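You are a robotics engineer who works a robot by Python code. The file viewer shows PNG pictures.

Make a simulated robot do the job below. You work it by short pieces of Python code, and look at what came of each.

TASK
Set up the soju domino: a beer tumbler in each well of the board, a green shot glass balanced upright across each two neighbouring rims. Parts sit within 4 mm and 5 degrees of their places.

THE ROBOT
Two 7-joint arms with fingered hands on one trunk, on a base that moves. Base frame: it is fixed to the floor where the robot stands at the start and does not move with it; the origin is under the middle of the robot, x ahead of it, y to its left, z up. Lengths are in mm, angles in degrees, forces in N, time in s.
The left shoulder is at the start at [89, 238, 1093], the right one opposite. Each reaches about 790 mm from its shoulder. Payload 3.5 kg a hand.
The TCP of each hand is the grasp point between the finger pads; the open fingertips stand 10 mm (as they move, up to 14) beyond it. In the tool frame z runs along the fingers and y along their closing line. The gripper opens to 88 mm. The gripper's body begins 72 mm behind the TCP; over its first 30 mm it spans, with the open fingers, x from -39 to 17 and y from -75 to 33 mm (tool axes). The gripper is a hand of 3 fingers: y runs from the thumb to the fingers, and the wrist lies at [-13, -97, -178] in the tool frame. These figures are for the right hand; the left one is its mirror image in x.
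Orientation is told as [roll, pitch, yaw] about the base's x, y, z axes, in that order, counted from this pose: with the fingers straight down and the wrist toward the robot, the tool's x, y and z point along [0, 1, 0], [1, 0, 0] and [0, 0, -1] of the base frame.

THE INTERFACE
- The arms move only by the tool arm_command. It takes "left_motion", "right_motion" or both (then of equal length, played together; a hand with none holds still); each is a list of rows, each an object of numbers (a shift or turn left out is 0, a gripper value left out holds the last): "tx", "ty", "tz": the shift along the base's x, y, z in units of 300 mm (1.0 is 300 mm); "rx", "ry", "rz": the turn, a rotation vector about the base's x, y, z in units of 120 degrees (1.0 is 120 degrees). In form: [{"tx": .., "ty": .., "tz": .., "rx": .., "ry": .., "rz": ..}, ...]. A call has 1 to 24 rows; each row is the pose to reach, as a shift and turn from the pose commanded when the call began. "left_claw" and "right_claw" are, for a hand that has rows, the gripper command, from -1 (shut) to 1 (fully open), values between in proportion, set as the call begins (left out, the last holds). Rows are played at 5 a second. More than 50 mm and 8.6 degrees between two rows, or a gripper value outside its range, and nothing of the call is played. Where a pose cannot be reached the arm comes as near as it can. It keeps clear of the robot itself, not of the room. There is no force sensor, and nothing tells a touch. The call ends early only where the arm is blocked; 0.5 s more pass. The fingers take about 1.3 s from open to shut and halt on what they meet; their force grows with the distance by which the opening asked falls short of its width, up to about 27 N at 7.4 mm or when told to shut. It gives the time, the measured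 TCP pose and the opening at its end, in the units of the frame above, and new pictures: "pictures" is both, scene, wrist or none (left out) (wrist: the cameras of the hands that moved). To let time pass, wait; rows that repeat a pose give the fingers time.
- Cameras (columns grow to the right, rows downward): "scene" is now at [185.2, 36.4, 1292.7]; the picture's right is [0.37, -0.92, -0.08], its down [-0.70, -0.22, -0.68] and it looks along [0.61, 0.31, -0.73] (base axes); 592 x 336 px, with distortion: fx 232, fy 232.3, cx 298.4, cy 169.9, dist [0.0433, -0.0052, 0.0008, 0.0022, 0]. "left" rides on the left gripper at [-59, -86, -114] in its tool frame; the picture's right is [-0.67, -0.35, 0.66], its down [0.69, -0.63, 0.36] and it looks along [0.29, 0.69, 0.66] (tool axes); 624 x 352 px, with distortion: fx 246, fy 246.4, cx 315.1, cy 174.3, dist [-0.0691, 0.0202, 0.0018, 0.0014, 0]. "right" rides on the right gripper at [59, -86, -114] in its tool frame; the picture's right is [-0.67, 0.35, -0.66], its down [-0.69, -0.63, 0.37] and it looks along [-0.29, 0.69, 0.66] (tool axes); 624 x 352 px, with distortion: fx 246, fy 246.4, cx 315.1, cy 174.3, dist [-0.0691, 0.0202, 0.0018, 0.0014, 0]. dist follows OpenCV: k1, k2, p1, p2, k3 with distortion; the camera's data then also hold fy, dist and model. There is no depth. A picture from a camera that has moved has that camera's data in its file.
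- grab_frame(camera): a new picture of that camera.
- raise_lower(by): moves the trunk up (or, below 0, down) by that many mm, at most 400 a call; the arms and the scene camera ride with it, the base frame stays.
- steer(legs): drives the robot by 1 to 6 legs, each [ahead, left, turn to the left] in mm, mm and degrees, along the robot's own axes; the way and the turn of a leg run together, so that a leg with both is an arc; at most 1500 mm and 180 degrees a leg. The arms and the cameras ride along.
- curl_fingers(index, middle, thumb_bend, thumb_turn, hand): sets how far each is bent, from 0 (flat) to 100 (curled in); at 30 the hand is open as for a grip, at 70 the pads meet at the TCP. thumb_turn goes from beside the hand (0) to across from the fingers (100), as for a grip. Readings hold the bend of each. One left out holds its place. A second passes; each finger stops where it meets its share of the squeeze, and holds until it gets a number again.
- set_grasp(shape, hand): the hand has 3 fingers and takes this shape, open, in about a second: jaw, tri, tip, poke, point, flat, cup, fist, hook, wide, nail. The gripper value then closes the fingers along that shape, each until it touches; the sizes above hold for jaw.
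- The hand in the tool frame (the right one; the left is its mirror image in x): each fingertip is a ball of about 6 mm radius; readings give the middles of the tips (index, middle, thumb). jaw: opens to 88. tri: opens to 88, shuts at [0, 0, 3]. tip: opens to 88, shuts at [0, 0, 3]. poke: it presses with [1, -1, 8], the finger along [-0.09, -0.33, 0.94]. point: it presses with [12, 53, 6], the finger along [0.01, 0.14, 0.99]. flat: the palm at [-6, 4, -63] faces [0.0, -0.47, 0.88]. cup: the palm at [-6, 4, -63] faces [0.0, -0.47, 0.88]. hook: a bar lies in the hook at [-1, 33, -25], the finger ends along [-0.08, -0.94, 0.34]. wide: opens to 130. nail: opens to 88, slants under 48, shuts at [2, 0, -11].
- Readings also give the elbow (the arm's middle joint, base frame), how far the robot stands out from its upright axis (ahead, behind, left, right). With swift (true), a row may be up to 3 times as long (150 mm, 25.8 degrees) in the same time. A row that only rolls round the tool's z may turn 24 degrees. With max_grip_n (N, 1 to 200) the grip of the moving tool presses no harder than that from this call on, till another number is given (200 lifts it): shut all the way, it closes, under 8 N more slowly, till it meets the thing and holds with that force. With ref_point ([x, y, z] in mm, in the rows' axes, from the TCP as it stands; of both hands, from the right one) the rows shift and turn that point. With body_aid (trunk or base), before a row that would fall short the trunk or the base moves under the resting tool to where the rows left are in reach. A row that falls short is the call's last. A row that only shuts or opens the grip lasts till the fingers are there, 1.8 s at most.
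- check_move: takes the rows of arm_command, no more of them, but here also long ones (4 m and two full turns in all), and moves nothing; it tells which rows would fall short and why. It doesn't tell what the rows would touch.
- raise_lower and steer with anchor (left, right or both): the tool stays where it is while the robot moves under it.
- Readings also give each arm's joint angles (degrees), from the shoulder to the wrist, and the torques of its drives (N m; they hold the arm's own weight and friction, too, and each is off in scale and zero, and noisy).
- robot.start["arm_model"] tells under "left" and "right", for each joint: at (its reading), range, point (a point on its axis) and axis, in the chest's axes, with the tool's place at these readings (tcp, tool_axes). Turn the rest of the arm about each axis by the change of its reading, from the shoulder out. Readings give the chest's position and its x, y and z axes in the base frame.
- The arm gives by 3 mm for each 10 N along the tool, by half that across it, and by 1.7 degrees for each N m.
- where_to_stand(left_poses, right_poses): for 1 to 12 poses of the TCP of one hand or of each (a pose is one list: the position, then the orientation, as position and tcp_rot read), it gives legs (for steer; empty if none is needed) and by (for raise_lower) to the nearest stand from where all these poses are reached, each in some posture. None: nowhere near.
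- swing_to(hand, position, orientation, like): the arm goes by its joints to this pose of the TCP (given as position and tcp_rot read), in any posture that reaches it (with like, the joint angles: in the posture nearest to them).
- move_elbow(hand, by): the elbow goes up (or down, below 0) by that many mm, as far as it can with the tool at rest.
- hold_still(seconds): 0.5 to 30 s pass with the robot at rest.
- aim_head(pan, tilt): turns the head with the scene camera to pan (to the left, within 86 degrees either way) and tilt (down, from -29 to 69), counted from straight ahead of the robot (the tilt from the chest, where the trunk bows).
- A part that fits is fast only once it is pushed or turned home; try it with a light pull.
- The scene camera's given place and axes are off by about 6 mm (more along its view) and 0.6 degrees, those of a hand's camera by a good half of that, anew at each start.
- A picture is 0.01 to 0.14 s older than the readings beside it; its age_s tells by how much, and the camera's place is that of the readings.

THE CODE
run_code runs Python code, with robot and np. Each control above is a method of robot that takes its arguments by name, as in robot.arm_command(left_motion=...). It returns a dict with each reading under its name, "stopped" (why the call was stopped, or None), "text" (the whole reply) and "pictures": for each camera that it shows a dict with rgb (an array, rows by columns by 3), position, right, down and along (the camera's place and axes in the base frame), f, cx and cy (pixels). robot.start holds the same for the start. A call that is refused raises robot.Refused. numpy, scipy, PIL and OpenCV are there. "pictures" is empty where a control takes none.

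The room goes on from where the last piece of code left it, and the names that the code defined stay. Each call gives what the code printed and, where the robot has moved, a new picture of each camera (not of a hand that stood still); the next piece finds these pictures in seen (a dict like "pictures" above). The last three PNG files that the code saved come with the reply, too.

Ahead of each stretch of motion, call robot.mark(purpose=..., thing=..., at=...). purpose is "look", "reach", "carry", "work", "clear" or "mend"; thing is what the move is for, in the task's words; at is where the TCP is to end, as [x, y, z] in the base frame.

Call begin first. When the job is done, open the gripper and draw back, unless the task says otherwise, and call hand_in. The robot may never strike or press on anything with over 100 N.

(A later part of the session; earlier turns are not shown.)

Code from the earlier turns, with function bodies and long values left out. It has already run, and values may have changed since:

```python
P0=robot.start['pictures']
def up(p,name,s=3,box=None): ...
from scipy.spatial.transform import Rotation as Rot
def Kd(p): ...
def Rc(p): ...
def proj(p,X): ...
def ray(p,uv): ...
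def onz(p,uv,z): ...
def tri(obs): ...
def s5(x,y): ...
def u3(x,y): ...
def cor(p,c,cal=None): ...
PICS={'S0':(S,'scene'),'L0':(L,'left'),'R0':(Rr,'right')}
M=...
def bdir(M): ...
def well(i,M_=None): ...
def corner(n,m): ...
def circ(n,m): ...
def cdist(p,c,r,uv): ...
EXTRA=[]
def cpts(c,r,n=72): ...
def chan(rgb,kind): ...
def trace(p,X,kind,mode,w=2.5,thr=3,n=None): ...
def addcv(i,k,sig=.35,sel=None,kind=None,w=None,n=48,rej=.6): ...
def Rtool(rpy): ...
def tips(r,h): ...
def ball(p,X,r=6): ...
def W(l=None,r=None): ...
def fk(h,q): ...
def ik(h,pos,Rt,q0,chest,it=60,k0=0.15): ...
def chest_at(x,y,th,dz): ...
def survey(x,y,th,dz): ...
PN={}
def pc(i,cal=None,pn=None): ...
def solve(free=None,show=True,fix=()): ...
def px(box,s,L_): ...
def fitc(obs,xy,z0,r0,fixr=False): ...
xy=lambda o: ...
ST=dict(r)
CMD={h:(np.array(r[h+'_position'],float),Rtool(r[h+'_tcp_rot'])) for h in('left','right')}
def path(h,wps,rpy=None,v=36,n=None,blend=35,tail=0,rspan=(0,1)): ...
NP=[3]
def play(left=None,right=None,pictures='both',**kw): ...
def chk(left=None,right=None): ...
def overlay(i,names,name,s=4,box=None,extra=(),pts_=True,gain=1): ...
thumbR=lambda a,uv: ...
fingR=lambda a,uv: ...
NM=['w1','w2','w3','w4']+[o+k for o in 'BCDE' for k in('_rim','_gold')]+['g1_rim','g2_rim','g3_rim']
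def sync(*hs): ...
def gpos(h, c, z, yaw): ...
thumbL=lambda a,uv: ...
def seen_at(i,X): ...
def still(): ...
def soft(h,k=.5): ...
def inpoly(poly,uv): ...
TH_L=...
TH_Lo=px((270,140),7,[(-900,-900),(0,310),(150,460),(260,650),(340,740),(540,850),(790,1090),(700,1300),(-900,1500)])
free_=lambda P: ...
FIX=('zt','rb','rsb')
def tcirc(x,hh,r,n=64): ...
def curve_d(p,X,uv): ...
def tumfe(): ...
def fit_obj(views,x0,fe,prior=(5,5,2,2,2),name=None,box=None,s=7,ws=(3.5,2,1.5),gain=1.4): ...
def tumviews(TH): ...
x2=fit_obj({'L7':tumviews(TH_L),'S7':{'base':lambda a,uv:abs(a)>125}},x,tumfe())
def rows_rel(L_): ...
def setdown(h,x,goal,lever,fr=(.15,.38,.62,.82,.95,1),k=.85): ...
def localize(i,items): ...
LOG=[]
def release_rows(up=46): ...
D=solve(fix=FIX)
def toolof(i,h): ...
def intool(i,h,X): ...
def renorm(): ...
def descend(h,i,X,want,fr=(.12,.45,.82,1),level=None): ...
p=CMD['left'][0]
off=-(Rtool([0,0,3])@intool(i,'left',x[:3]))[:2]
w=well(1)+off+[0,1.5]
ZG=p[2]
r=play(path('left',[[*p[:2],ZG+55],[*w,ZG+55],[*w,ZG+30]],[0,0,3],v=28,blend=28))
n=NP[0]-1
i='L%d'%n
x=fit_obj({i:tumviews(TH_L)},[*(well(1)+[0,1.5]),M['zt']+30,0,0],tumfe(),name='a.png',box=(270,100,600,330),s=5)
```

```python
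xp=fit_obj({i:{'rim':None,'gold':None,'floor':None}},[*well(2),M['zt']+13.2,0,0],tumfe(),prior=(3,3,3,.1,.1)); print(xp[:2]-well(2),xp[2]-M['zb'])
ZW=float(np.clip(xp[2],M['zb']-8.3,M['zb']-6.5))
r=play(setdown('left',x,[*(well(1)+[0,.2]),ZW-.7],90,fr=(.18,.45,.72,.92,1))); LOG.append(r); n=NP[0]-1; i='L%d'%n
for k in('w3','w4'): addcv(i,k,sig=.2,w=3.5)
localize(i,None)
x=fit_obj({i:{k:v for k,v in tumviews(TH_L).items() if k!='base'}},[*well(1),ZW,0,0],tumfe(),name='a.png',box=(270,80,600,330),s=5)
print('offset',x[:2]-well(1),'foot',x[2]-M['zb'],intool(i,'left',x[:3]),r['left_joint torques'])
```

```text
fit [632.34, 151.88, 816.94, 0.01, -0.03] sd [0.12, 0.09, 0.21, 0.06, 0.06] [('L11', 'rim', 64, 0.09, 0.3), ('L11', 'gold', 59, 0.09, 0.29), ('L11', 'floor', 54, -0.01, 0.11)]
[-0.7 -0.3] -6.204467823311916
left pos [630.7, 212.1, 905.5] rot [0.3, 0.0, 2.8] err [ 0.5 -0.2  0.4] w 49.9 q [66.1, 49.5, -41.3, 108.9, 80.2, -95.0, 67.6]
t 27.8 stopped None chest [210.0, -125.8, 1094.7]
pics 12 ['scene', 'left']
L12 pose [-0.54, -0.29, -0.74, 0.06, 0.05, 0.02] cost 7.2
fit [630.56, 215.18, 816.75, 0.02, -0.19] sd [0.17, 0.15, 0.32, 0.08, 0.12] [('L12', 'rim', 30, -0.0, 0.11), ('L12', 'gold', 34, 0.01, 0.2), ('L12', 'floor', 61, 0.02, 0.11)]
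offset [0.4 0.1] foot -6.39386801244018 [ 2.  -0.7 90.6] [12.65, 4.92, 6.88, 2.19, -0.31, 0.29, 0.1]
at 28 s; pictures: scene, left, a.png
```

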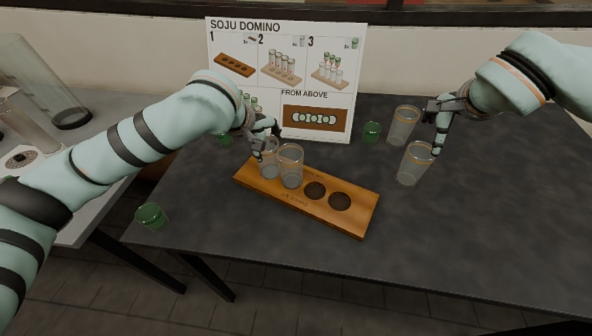

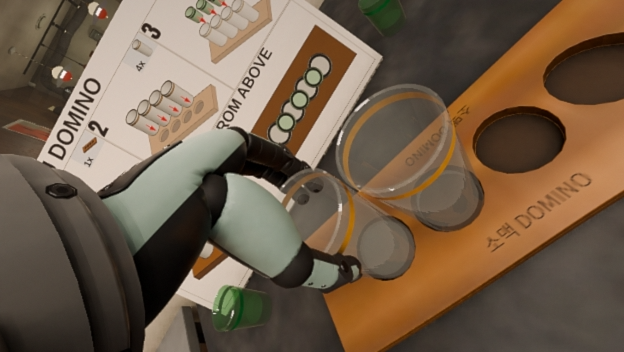

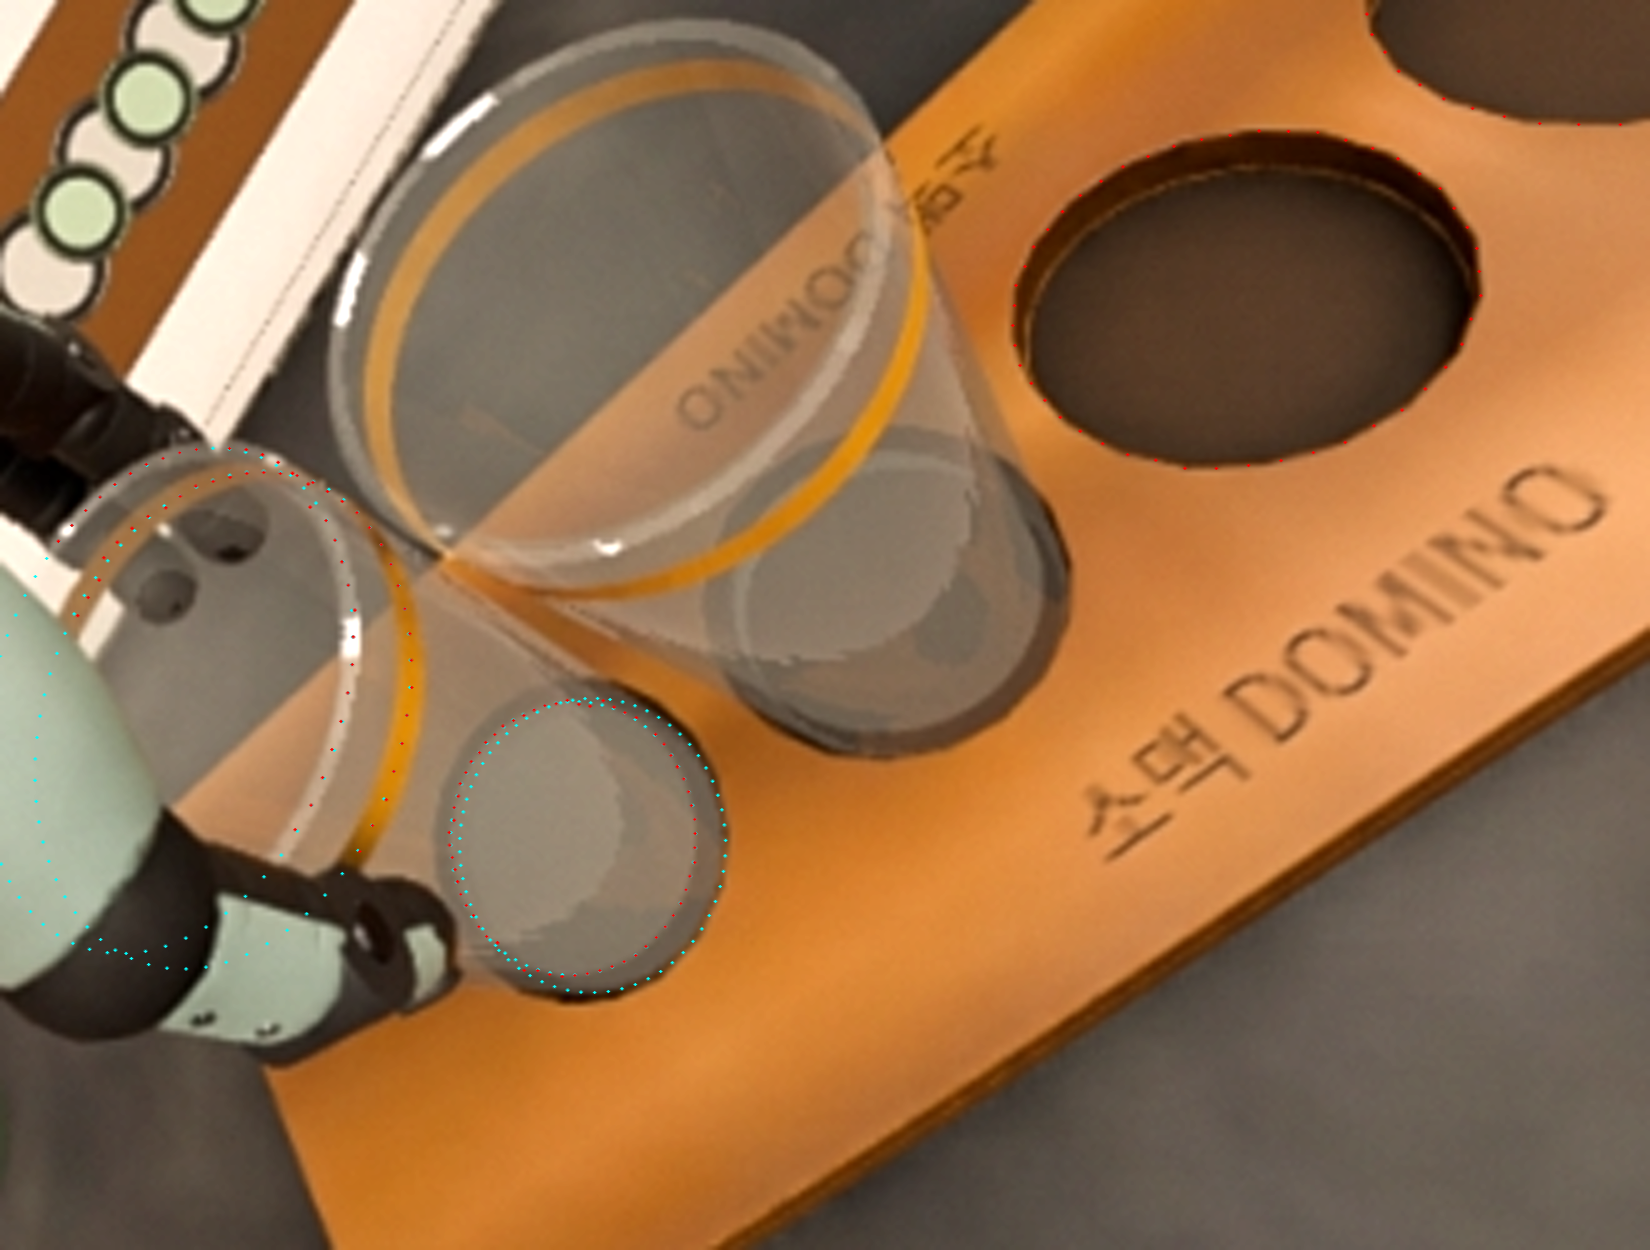

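```python
M['P1x'],M['P1y']=x[:2]; M['P2x'],M['P2y']=xp[:2]
r=play(rows_rel([(np.array([0,0,-1.3]),np.zeros(3))]),pictures='none'); print(r['left_joint torques'])
soft('left',.3); p=CMD['left'][0]
robot.mark(purpose='clear',thing='beer tumbler',at=[float(p[0]),float(p[1]),955.])
r=play(rows_rel([(np.array([0,0,z]),np.zeros(3)) for z in(0,0,0,6,22,42)]),left_claw=.75,pictures='none')
p=CMD['left'][0]; tg=gpos('left',xy('g2'),880,-20)
rows=path('left',[[*(p[:2]+[3,25]),958],[*(tg[:2]+[-6,-8]),945],tg],[0,0,-20],v=36,blend=45,rspan=(.15,.9))
t=chk(rows)
if t.startswith('every'):
    robot.mark(purpose='reach',thing='green shot glass',at=gpos('left',xy('g2'),842,-20).tolist())
    r=play(rows,left_claw=.5); LOG.append(r); n=NP[0]-1
    overlay('L%d'%n,['w1','g2_rim','g2_base'],'a.png',7,(270,140,460,330),gain=1.3)
g=robot.grab_frame(camera='right'); PICS['R%d'%n]=(g['pictures']['right'],'right'); print(g['right_position'],g['right_tcp_rot'])
overlay('R%d'%n,NM+['C_floor'],'b.png',6,(170,60,370,320),gain=1.3)
overlay('S%d'%n,['w3','w4','P1_gold','P2_gold','C_gold','D_gold','g3_rim'],'c.png',6,(200,90,450,250),gain=1.5)
```

```text
left pos [631.7, 211.4, 905.3] rot [0.4, -0.1, 2.8] err [ 1.5 -0.9  1.5] w 49.9 q [66.1, 49.5, -41.4, 109.0, 79.9, -95.0, 67.7]
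t 28.3 stopped None chest [209.7, -126.0, 1094.8]
[11.3, 4.46, 5.53, 1.93, 0.04, 0.13, 0.14]
left pos [629.1, 212.6, 945.3] rot [0.4, -0.1, 2.8] err [-1.6  0.5 -1. ] w 76.5 q [71.1, 51.4, -40.6, 109.2, 86.7, -98.9, 69.9]
t 31.1 stopped None chest [209.8, -125.8, 1094.7]
every row is in reach
left fingertips at the last pose, as now bent (base frame): [[706.0, 385.0, 876.0], [710.0, 399.0, 876.0], [622.0, 421.0, 877.0]]
left pos [665.3, 405.6, 878.9] rot [-0.1, -0.3, -19.9] err [-0.9  1.3 -1.1] w 66.4 q [67.3, 46.6, -25.4, 59.0, 102.3, -86.4, -9.5]
t 33.3 stopped None chest [210.5, -126.1, 1094.8]
pics 13 ['scene', 'left']
Traceback (most recent call last):
  File "code29", line 14, in <module>
    g=robot.grab_frame(camera='right'); PICS['R%d'%n]=(g['pictures']['right'],'right'); print(g['right_position'],g['right_tcp_rot'])
                                                                                              ~^^^^^^^^^^^^^^^^^^
KeyError: 'right_position'
at 33 s; pictures: scene, left, a.png
```

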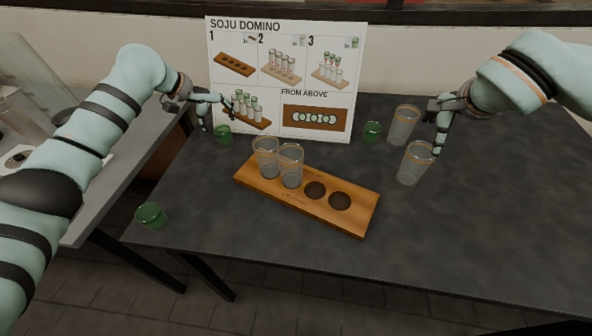

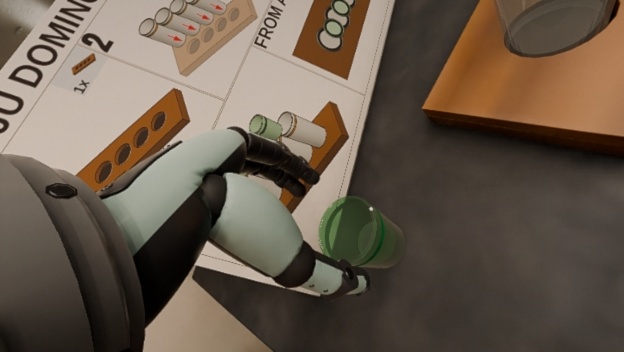

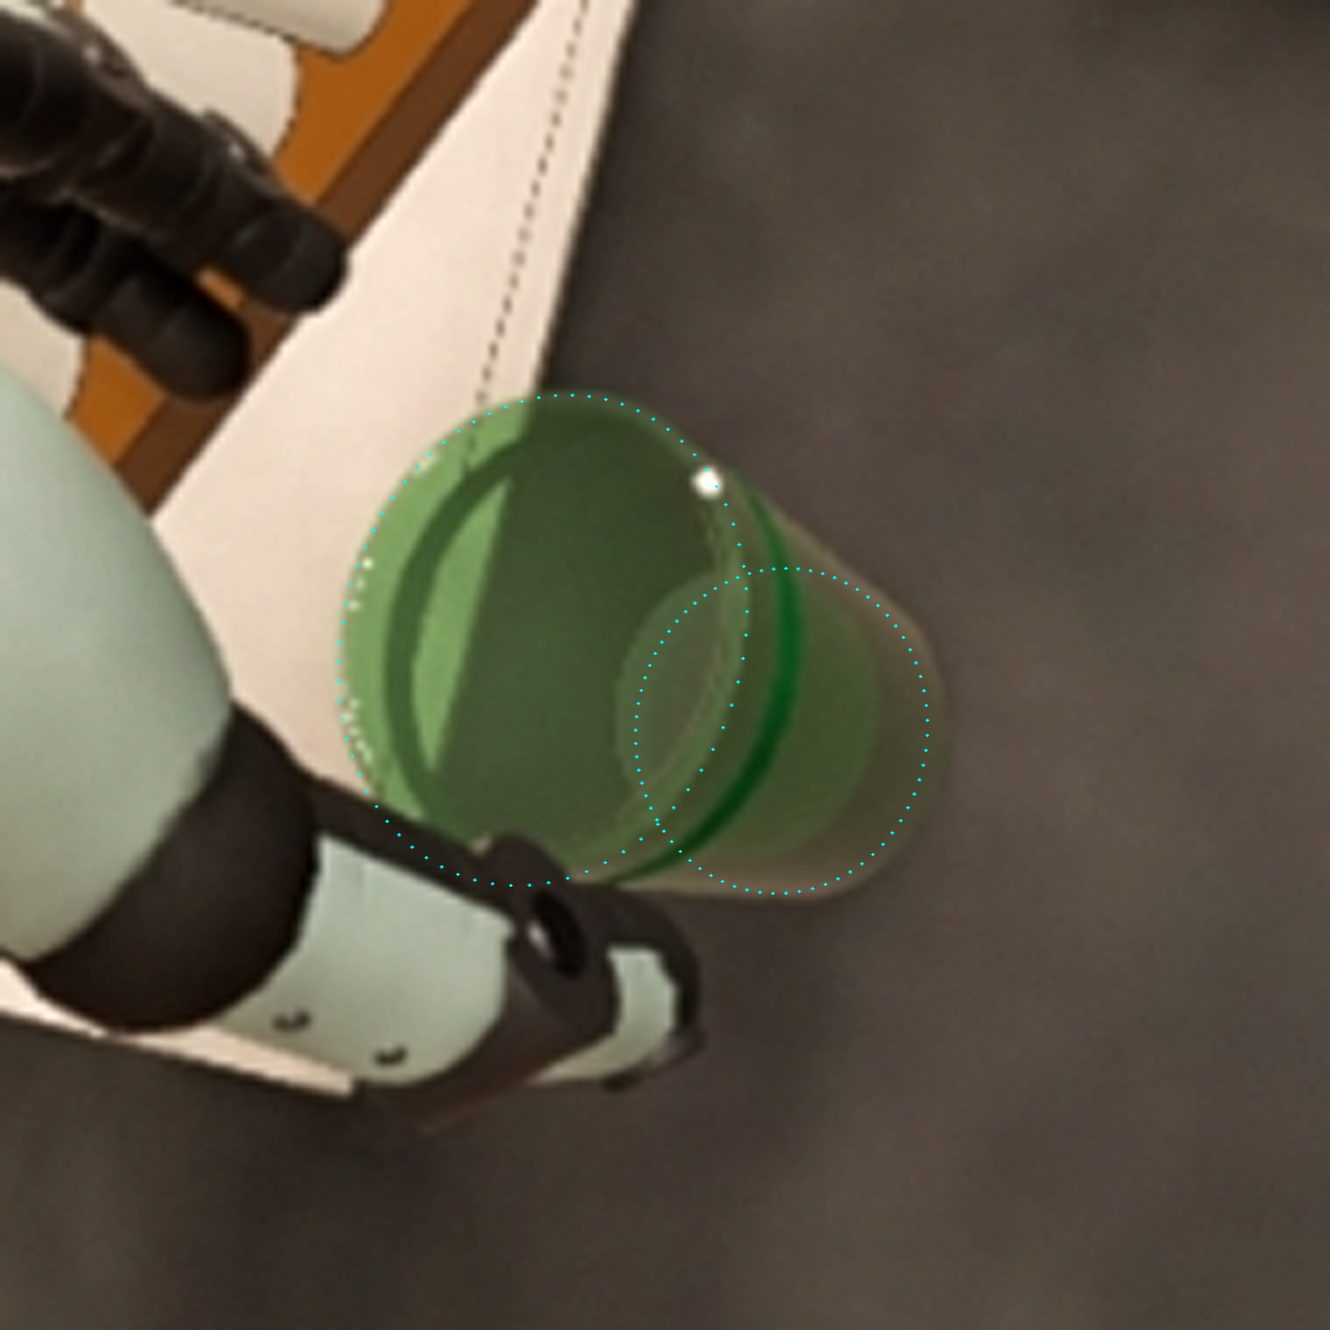

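```python
print(ST['right_position'],ST['right_tcp_rot'],toolof('R13','right')[0])
print(addcv('R13','C_gold',w=3,sig=.3,sel=thumbR),addcv('R13','C_rim',w=2.5,sel=thumbR),addcv('R13','C_floor',w=2,sig=.4,sel=lambda a,uv:abs(a)>100))
print(addcv('R13','D_gold',w=2.5,sig=.3,sel=fingR),addcv('R13','D_rim',w=2,sel=fingR),addcv('R13','g3_rim',sel=lambda a,uv:abs(a)<95))
for k in('P2_rim','P2_gold','P2_floor'): print(addcv('L11',k,sig=.5),addcv('L12',k,sig=.5))
print(addcv('L13','g2_rim',sel=lambda a,uv:(abs(a)<95)&(uv[:,1]<252),sig=.4))
for k in('w3','w4'): addcv('S13',k,sig=.2)
for k in('P1_gold','P2_gold','D_gold'): print(addcv('S13',k,sig=.3,w=2))
D=solve(fix=FIX);renorm();print([d for d in D if d[0][1:]=='13'],PN['R13'],PN['L13'])
print(intool('R13','right',circ('C_rim',M)[0]))
overlay('R13',NM+['C_floor'],'b.png',6,(170,60,370,320),gain=1.3)
overlay('S13',['w3','w4','P1_gold','P2_gold','C_gold','D_gold','g3_rim'],'c.png',6,(200,90,450,250),gain=1.5)
```

```text
[792.8, -87.6, 955.4] [0.2, 0.0, 20.1] [792.2 -90.  956.5]
(39, array([ 0.1, -2.3,  0.1])) (30, array([ 0. , -2.3, -0. ])) (15, array([-0.4, -2.1, -0.3]))
(40, array([-0.2, -2.7, -0. ])) (35, array([-0.3, -2.6, -0.3])) (16, array([-0. , -2.2, -0.1]))
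(36, array([ 0.6, -0.2,  0.3])) (41, array([ 0.4, -0.4,  0.3]))
(34, array([0.6, 0.1, 0.2])) (27, array([ 0.3, -0.1,  0.1]))
(31, array([ 0.3, -0. ,  0.1])) (32, array([ 0.4, -0.3,  0.1]))
(20, array([ 0.1, -0.6, -0. ]))
(44, array([ 0.3,  0.8, -0.1]))
(42, array([0.4, 0.4, 0.1]))
(48, array([-0. , -0.2, -0.3]))
cost 187.6
bx 634.3±1.2, by 120.4±1.1, ba 2.6±0.1, sp 62.9±0.1, zb 823.1±1.9, rw 26.7±0.1, bl 169.1±0.4, bw 59.8±0.4, H 106.7±1.9, rt 28.8±0.1, hg 97.5±1.9, rg 29.4±0.1, h 51.0±2.0, rs 23.9±0.1, Ax 486.5±1.2, Ay 337.7±1.1, Bx 571.6±1.3, By 403.9±1.2, Cx 793.1±1.4, Cy -87.5±1.3, Dx 917.5±1.5, Dy -25.5±1.4, g1x 392.8±1.3, g1y 356.7±1.2, g2x 666.6±1.4, g2y 405.0±1.2, g3x 884.4±1.5, g3y 42.3±1.4, Ex 445.4±1.2, Ey 263.0±1.1, rf 22.4±0.1, hf 6.5±2.0, dz 14.0±0.3, P1x 630.1±1.3, P1y 214.9±1.2, P2x 632.2±1.2, P2y 151.4±1.1, P3x 635.8±1.6, P3y 89.0±1.5, P4x 638.6±1.6, P4y 26.2±1.5
scene [0.33, -2.3, 5.37, 0.52, 0.09, 0.06] [1.34, 1.48, 1.86, 0.08, 0.1, 0.09] 0.13
left [-0.25, -0.89, 2.23, 0.22, 0.16, -0.07] [1.4, 1.15, 1.66, 0.08, 0.07, 0.08] 0.16
right [-0.24, 2.84, -4.29, 0.27, 0.2, 0.04] [1.41, 1.35, 1.75, 0.11, 0.09, 0.1] 0.38
[('R13', 'C_gold', 39, -0.1, 0.12), ('R13', 'C_rim', 30, 0.03, 0.14), ('R13', 'C_floor', 15, 0.0, 0.14), ('R13', 'D_gold', 40, -0.01, 0.1), ('R13', 'D_rim', 35, 0.17, 0.14), ('R13', 'g3_rim', 16, -0.02, 0.29), ('L13', 'g2_rim', 20, -0.0, 0.16), ('S13', 'w3', 48, -0.04, 0.1), ('S13', 'w4', 48, 0.01, 0.1), ('S13', 'P1_gold', 44, 0.06, 0.16), ('S13', 'P2_gold', 42, -0.01, 0.17), ('S13', 'D_gold', 48, 0.1, 0.18)] [-0.9 -1.1 -0.1  0.1  0.  -0. ] [-0.2  0.3 -0.  -0.  -0.   0. ]
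[ 0.3  1.3 47.1]
at 33 s; pictures: b.png, c.png
```

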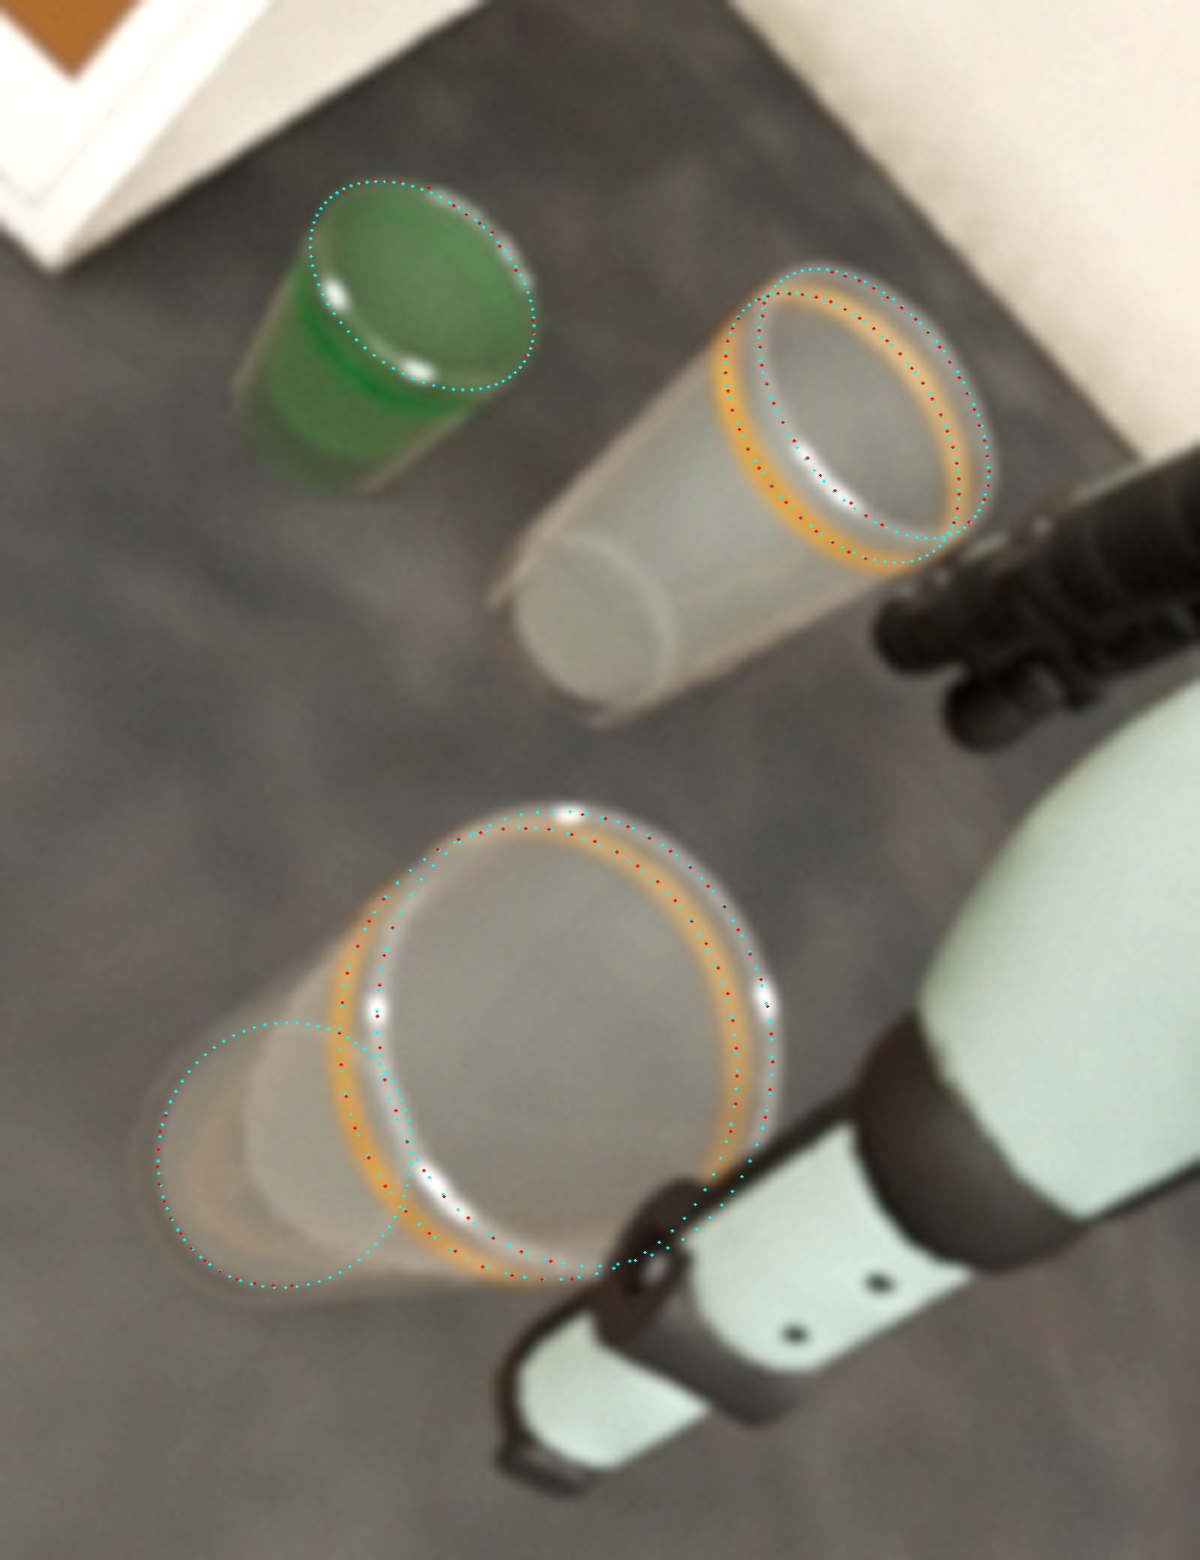

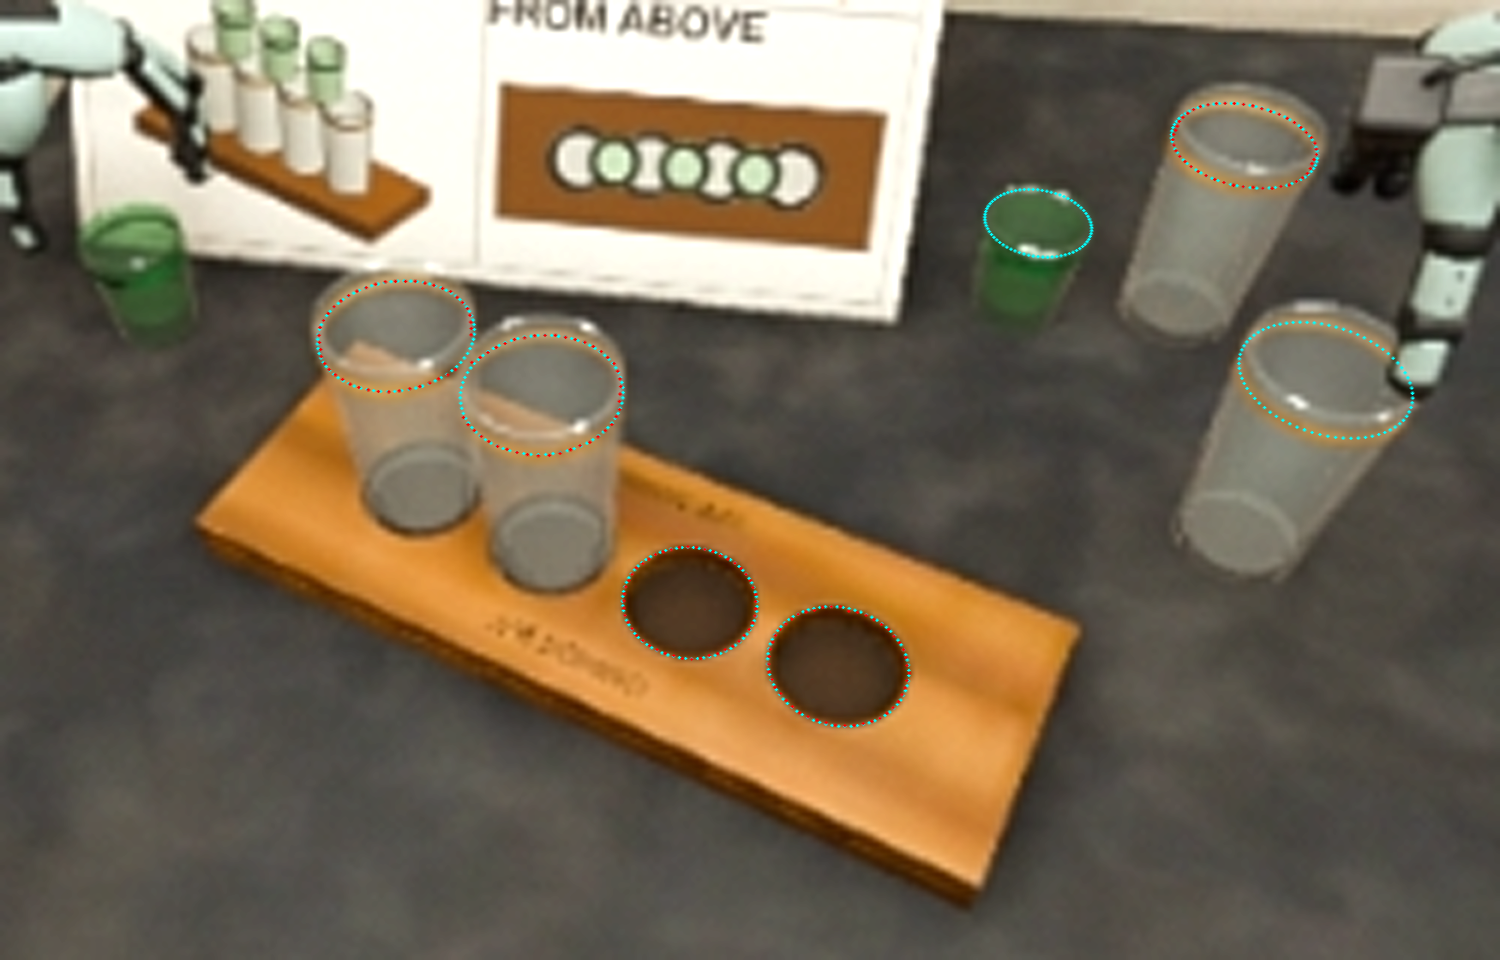

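```python
CMD['right']=(np.array([792.3,-88.3,956.3]),Rtool([.2,0,20.1]))
robot.mark(purpose='reach',thing='beer tumbler',at=gpos('right',xy('C'),893.5,20).tolist())
r=play(right=descend('right','R13',circ('C_rim',M)[0],[-1.3,.5,-15.5],fr=(.08,.3,.6,.88,1)),pictures='wrist'); n0=NP[0]-1
r=play(right=still(),right_claw=-1,max_grip_n=12,pictures='wrist'); LOG.append(r); n=NP[0]-1
print(r['right_fingertips'],r['right_bend'])
overlay('R%d'%n0,['C_rim','C_gold','C_floor'],'a.png',7,(170,130,360,320),gain=1.2)
overlay('R%d'%n,['C_rim','C_gold','C_floor'],'b.png',7,(170,130,360,320),gain=1.2)
```

```text
shift [  0.    2.1 -62.6] turn [0. 0. 0.]
right pos [792.8, -84.7, 893.1] rot [0.1, 0.1, 19.9] err [ 0.5  1.5 -0.6] w 87.7 q [89.2, 70.7, -78.9, 110.6, -146.6, 78.4, -125.6]
t 34.6 stopped None chest [210.7, -126.0, 1094.7]
pics 14 ['right']
right pos [792.7, -83.5, 893.9] rot [0.1, 0.0, 20.0] err [0.4 2.7 0.2] w 50.7 q [89.1, 70.7, -78.9, 110.6, -146.7, 78.3, -125.5]
t 36.6 stopped None chest [210.7, -126.0, 1094.7]
pics 15 ['right']
[[5.3, 31.5, 3.0], [-9.8, 33.4, 2.7], [-0.5, -32.4, 1.9]] [47.0, 45.0, 48.0, 99.0]
at 37 s; pictures: scene, right, a.png, b.png
```

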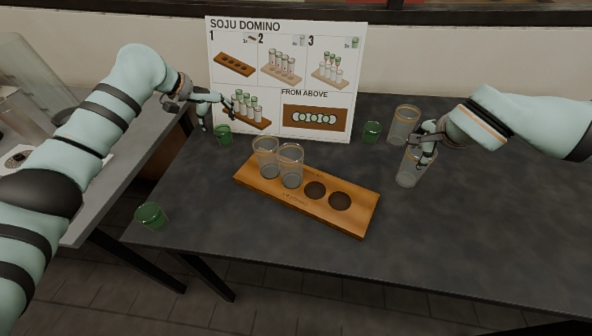

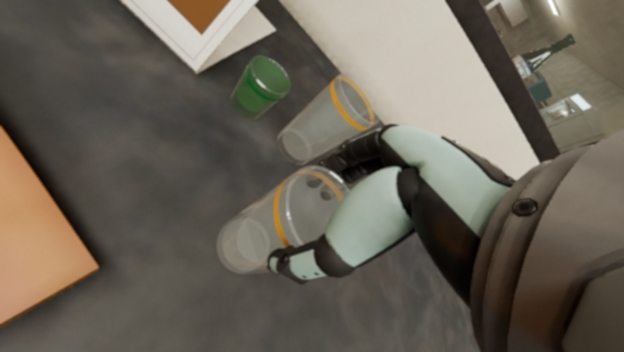

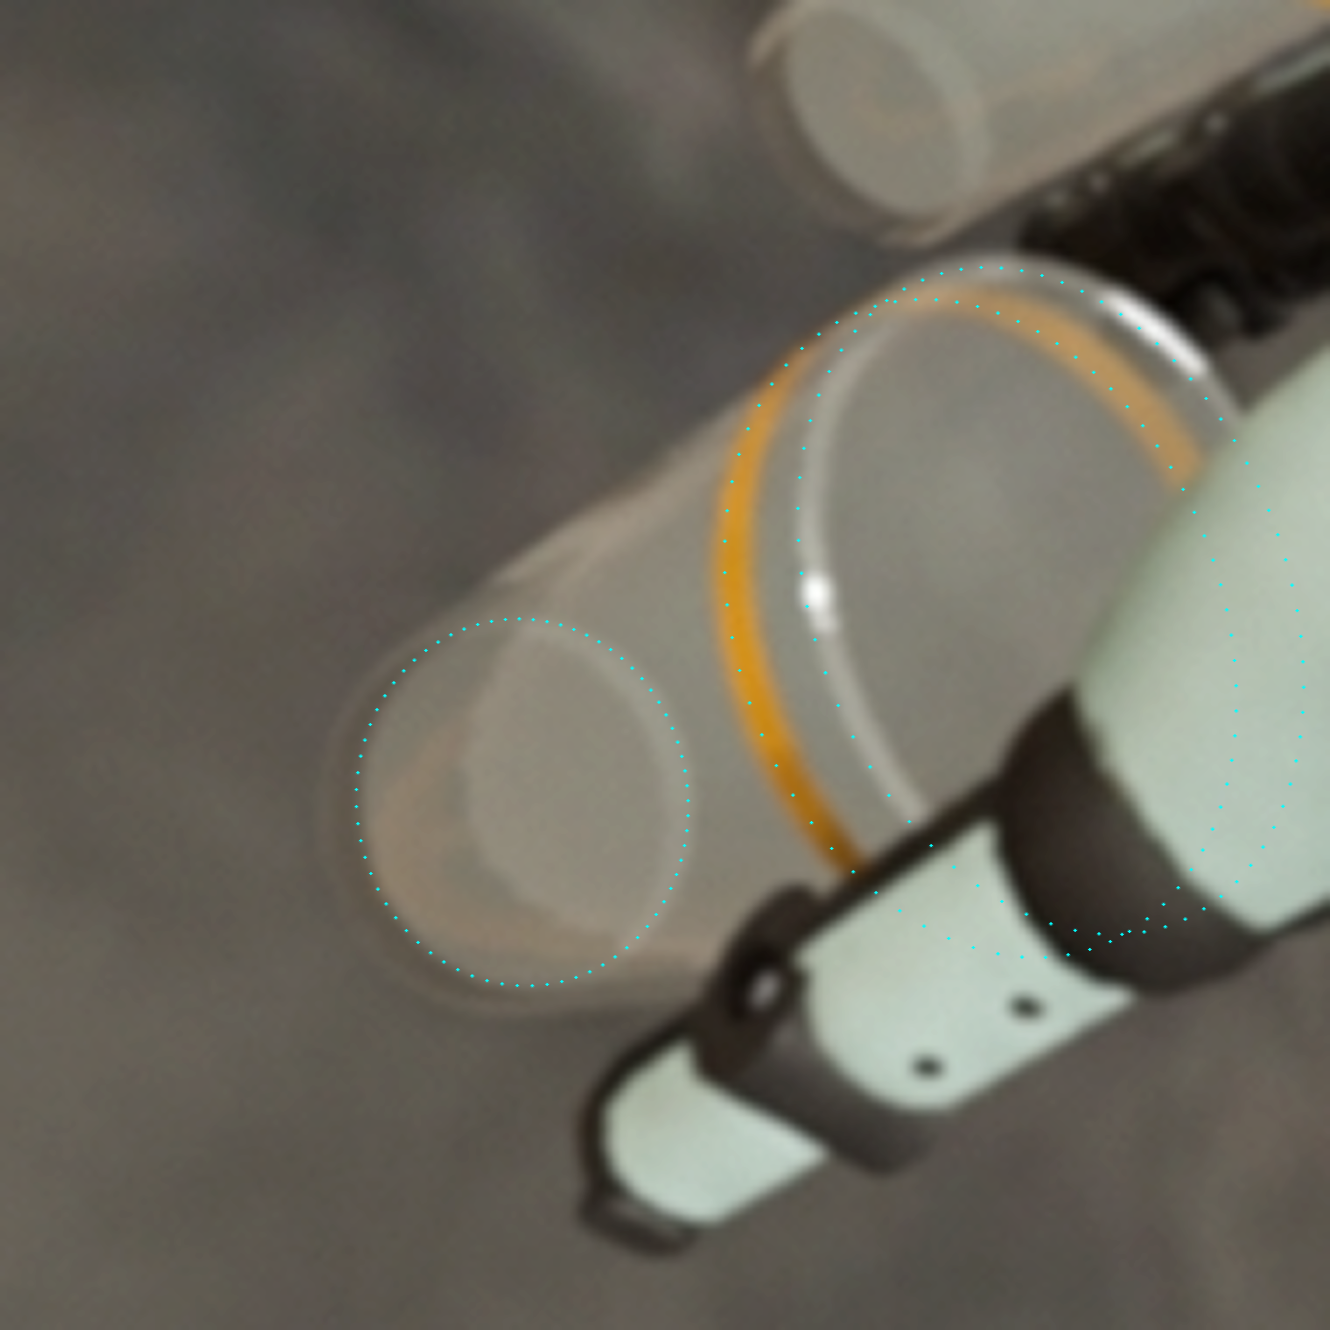

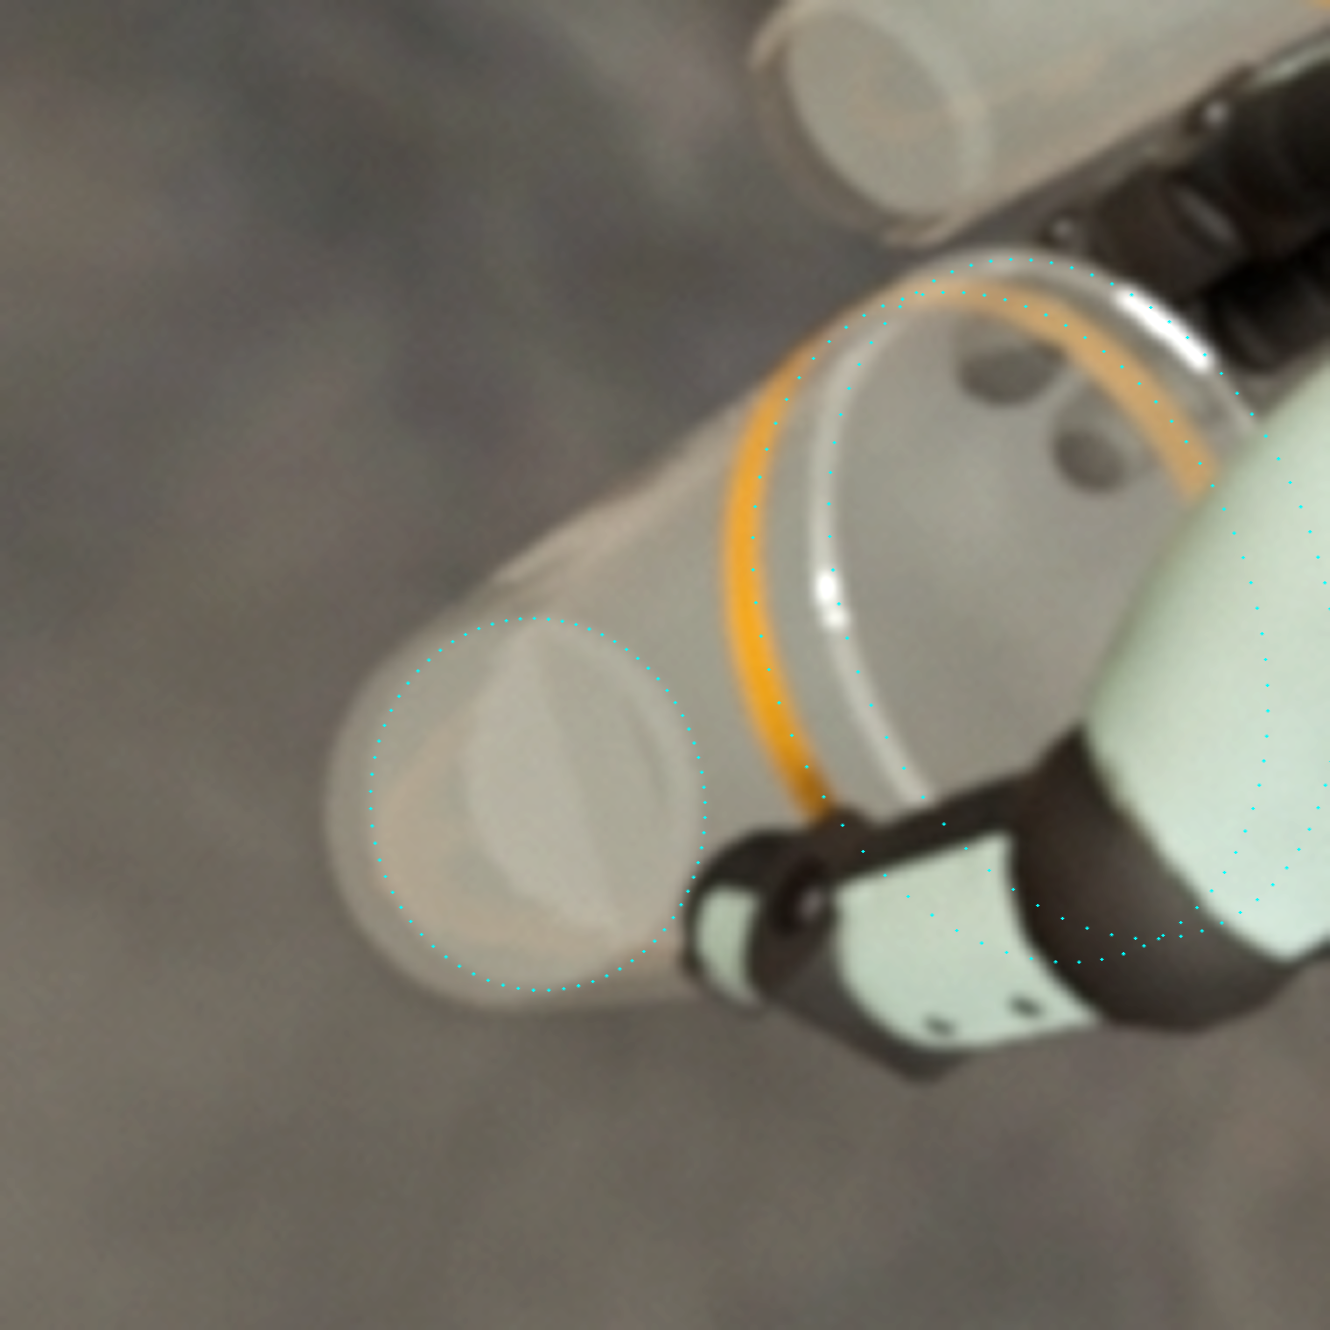

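```python
TH_R=px((170,130),7,[(2300,-900),(1330,310),(1200,480),(1060,700),(1000,760),(840,795),(730,820),(670,900),(670,1000),(900,1120),(2300,1500)])
TH_Ro=px((170,130),7,[(2300,-900),(1330,310),(1190,440),(1050,670),(980,760),(760,880),(550,1090),(600,1300),(2300,1500)])
print(addcv('R14','C_rim',w=3.5,sel=free_(TH_Ro)),addcv('R14','C_gold',w=3.5,sel=free_(TH_Ro),sig=.35),addcv('R14','C_floor',w=2.5,sig=.3),addcv('R14','D_floor',w=2.5,sig=.4))
localize('R14',None)
i='R15'; x=fit_obj({i:tumviews(TH_R)},[*xy('C'),M['zt'],0,0],tumfe())
g=intool(i,'right',x[:3]); print('foot in tool',g,'grip level',intool(i,'right',tcirc(x,91,1).mean(0)),'before',intool('R14','right',np.r_[xy('C'),M['zt']+91]))
soft('right'); p=CMD['right'][0]; YR=17
off=-(Rtool([0,0,YR])@g); w=well(3)+off[:2]+[0,-1.5]; zh=M['zb']+10+off[2]; print(off,zh,p)
rows=path('right',[[*p[:2],p[2]+55],[*w,p[2]+55],[*w,zh]],[0,0,YR],v=28,blend=28)
if chk(right=rows).startswith('every'):
    robot.mark(purpose='carry',thing='beer tumbler',at=[*(well(3)+off[:2]).tolist(),float(zh-17)])
    r=play(right=rows); LOG.append(r); n=NP[0]-1; i='R%d'%n
    overlay(i,['w3','w4','P1_gold','P2_gold','P2_rim','P2_floor'],'a.png',5,(20,40,360,340),gain=1.2)
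    overlay('S%d'%n,['w3','w4','P1_gold','P2_gold'],'c.png',9,(240,100,400,240),gain=1.5)
```

```text
(22, array([ 1.5, -1. ,  0.6])) (25, array([ 1.1, -0.9,  0.6])) (42, array([ 0.6, -0.7,  0.2])) (34, array([ 1.7, -0.3,  0.4]))
R14 pose [-0.9, 0.09, 1.27, 0.0, -0.06, 0.0] cost 6.4
fit [793.57, -86.94, 801.25, 0.03, 0.03] sd [0.17, 0.11, 0.3, 0.09, 0.11] [('R15', 'rim', 31, 0.12, 0.28), ('R15', 'gold', 33, -0.11, 0.18), ('R15', 'floor', 55, -0.01, 0.2), ('R15', 'base', 24, 0.1, 0.15)]
foot in tool [-2.3 -0.2 90.5] grip level [-1.9 -0.1 -0.5] before [-1.9 -0.6  0.3]
[-0.5  2.2 90.5] 923.6251351190332 [792.5 -84.9 893.8]
every row is in reach
right fingertips at the last pose, as now bent (base frame): [[664.0, 104.0, 921.0], [669.0, 90.0, 921.0], [604.0, 81.0, 922.0]]
right pos [635.1, 88.9, 924.6] rot [-0.1, 0.1, 17.0] err [-0.2 -0.8  1. ] w 50.6 q [111.8, 37.0, -88.3, 107.4, -147.9, 101.8, -104.3]
t 40.6 stopped None chest [211.6, -123.4, 1091.6]
pics 16 ['scene', 'right']
at 41 s; pictures: scene, right, a.png, c.png
```

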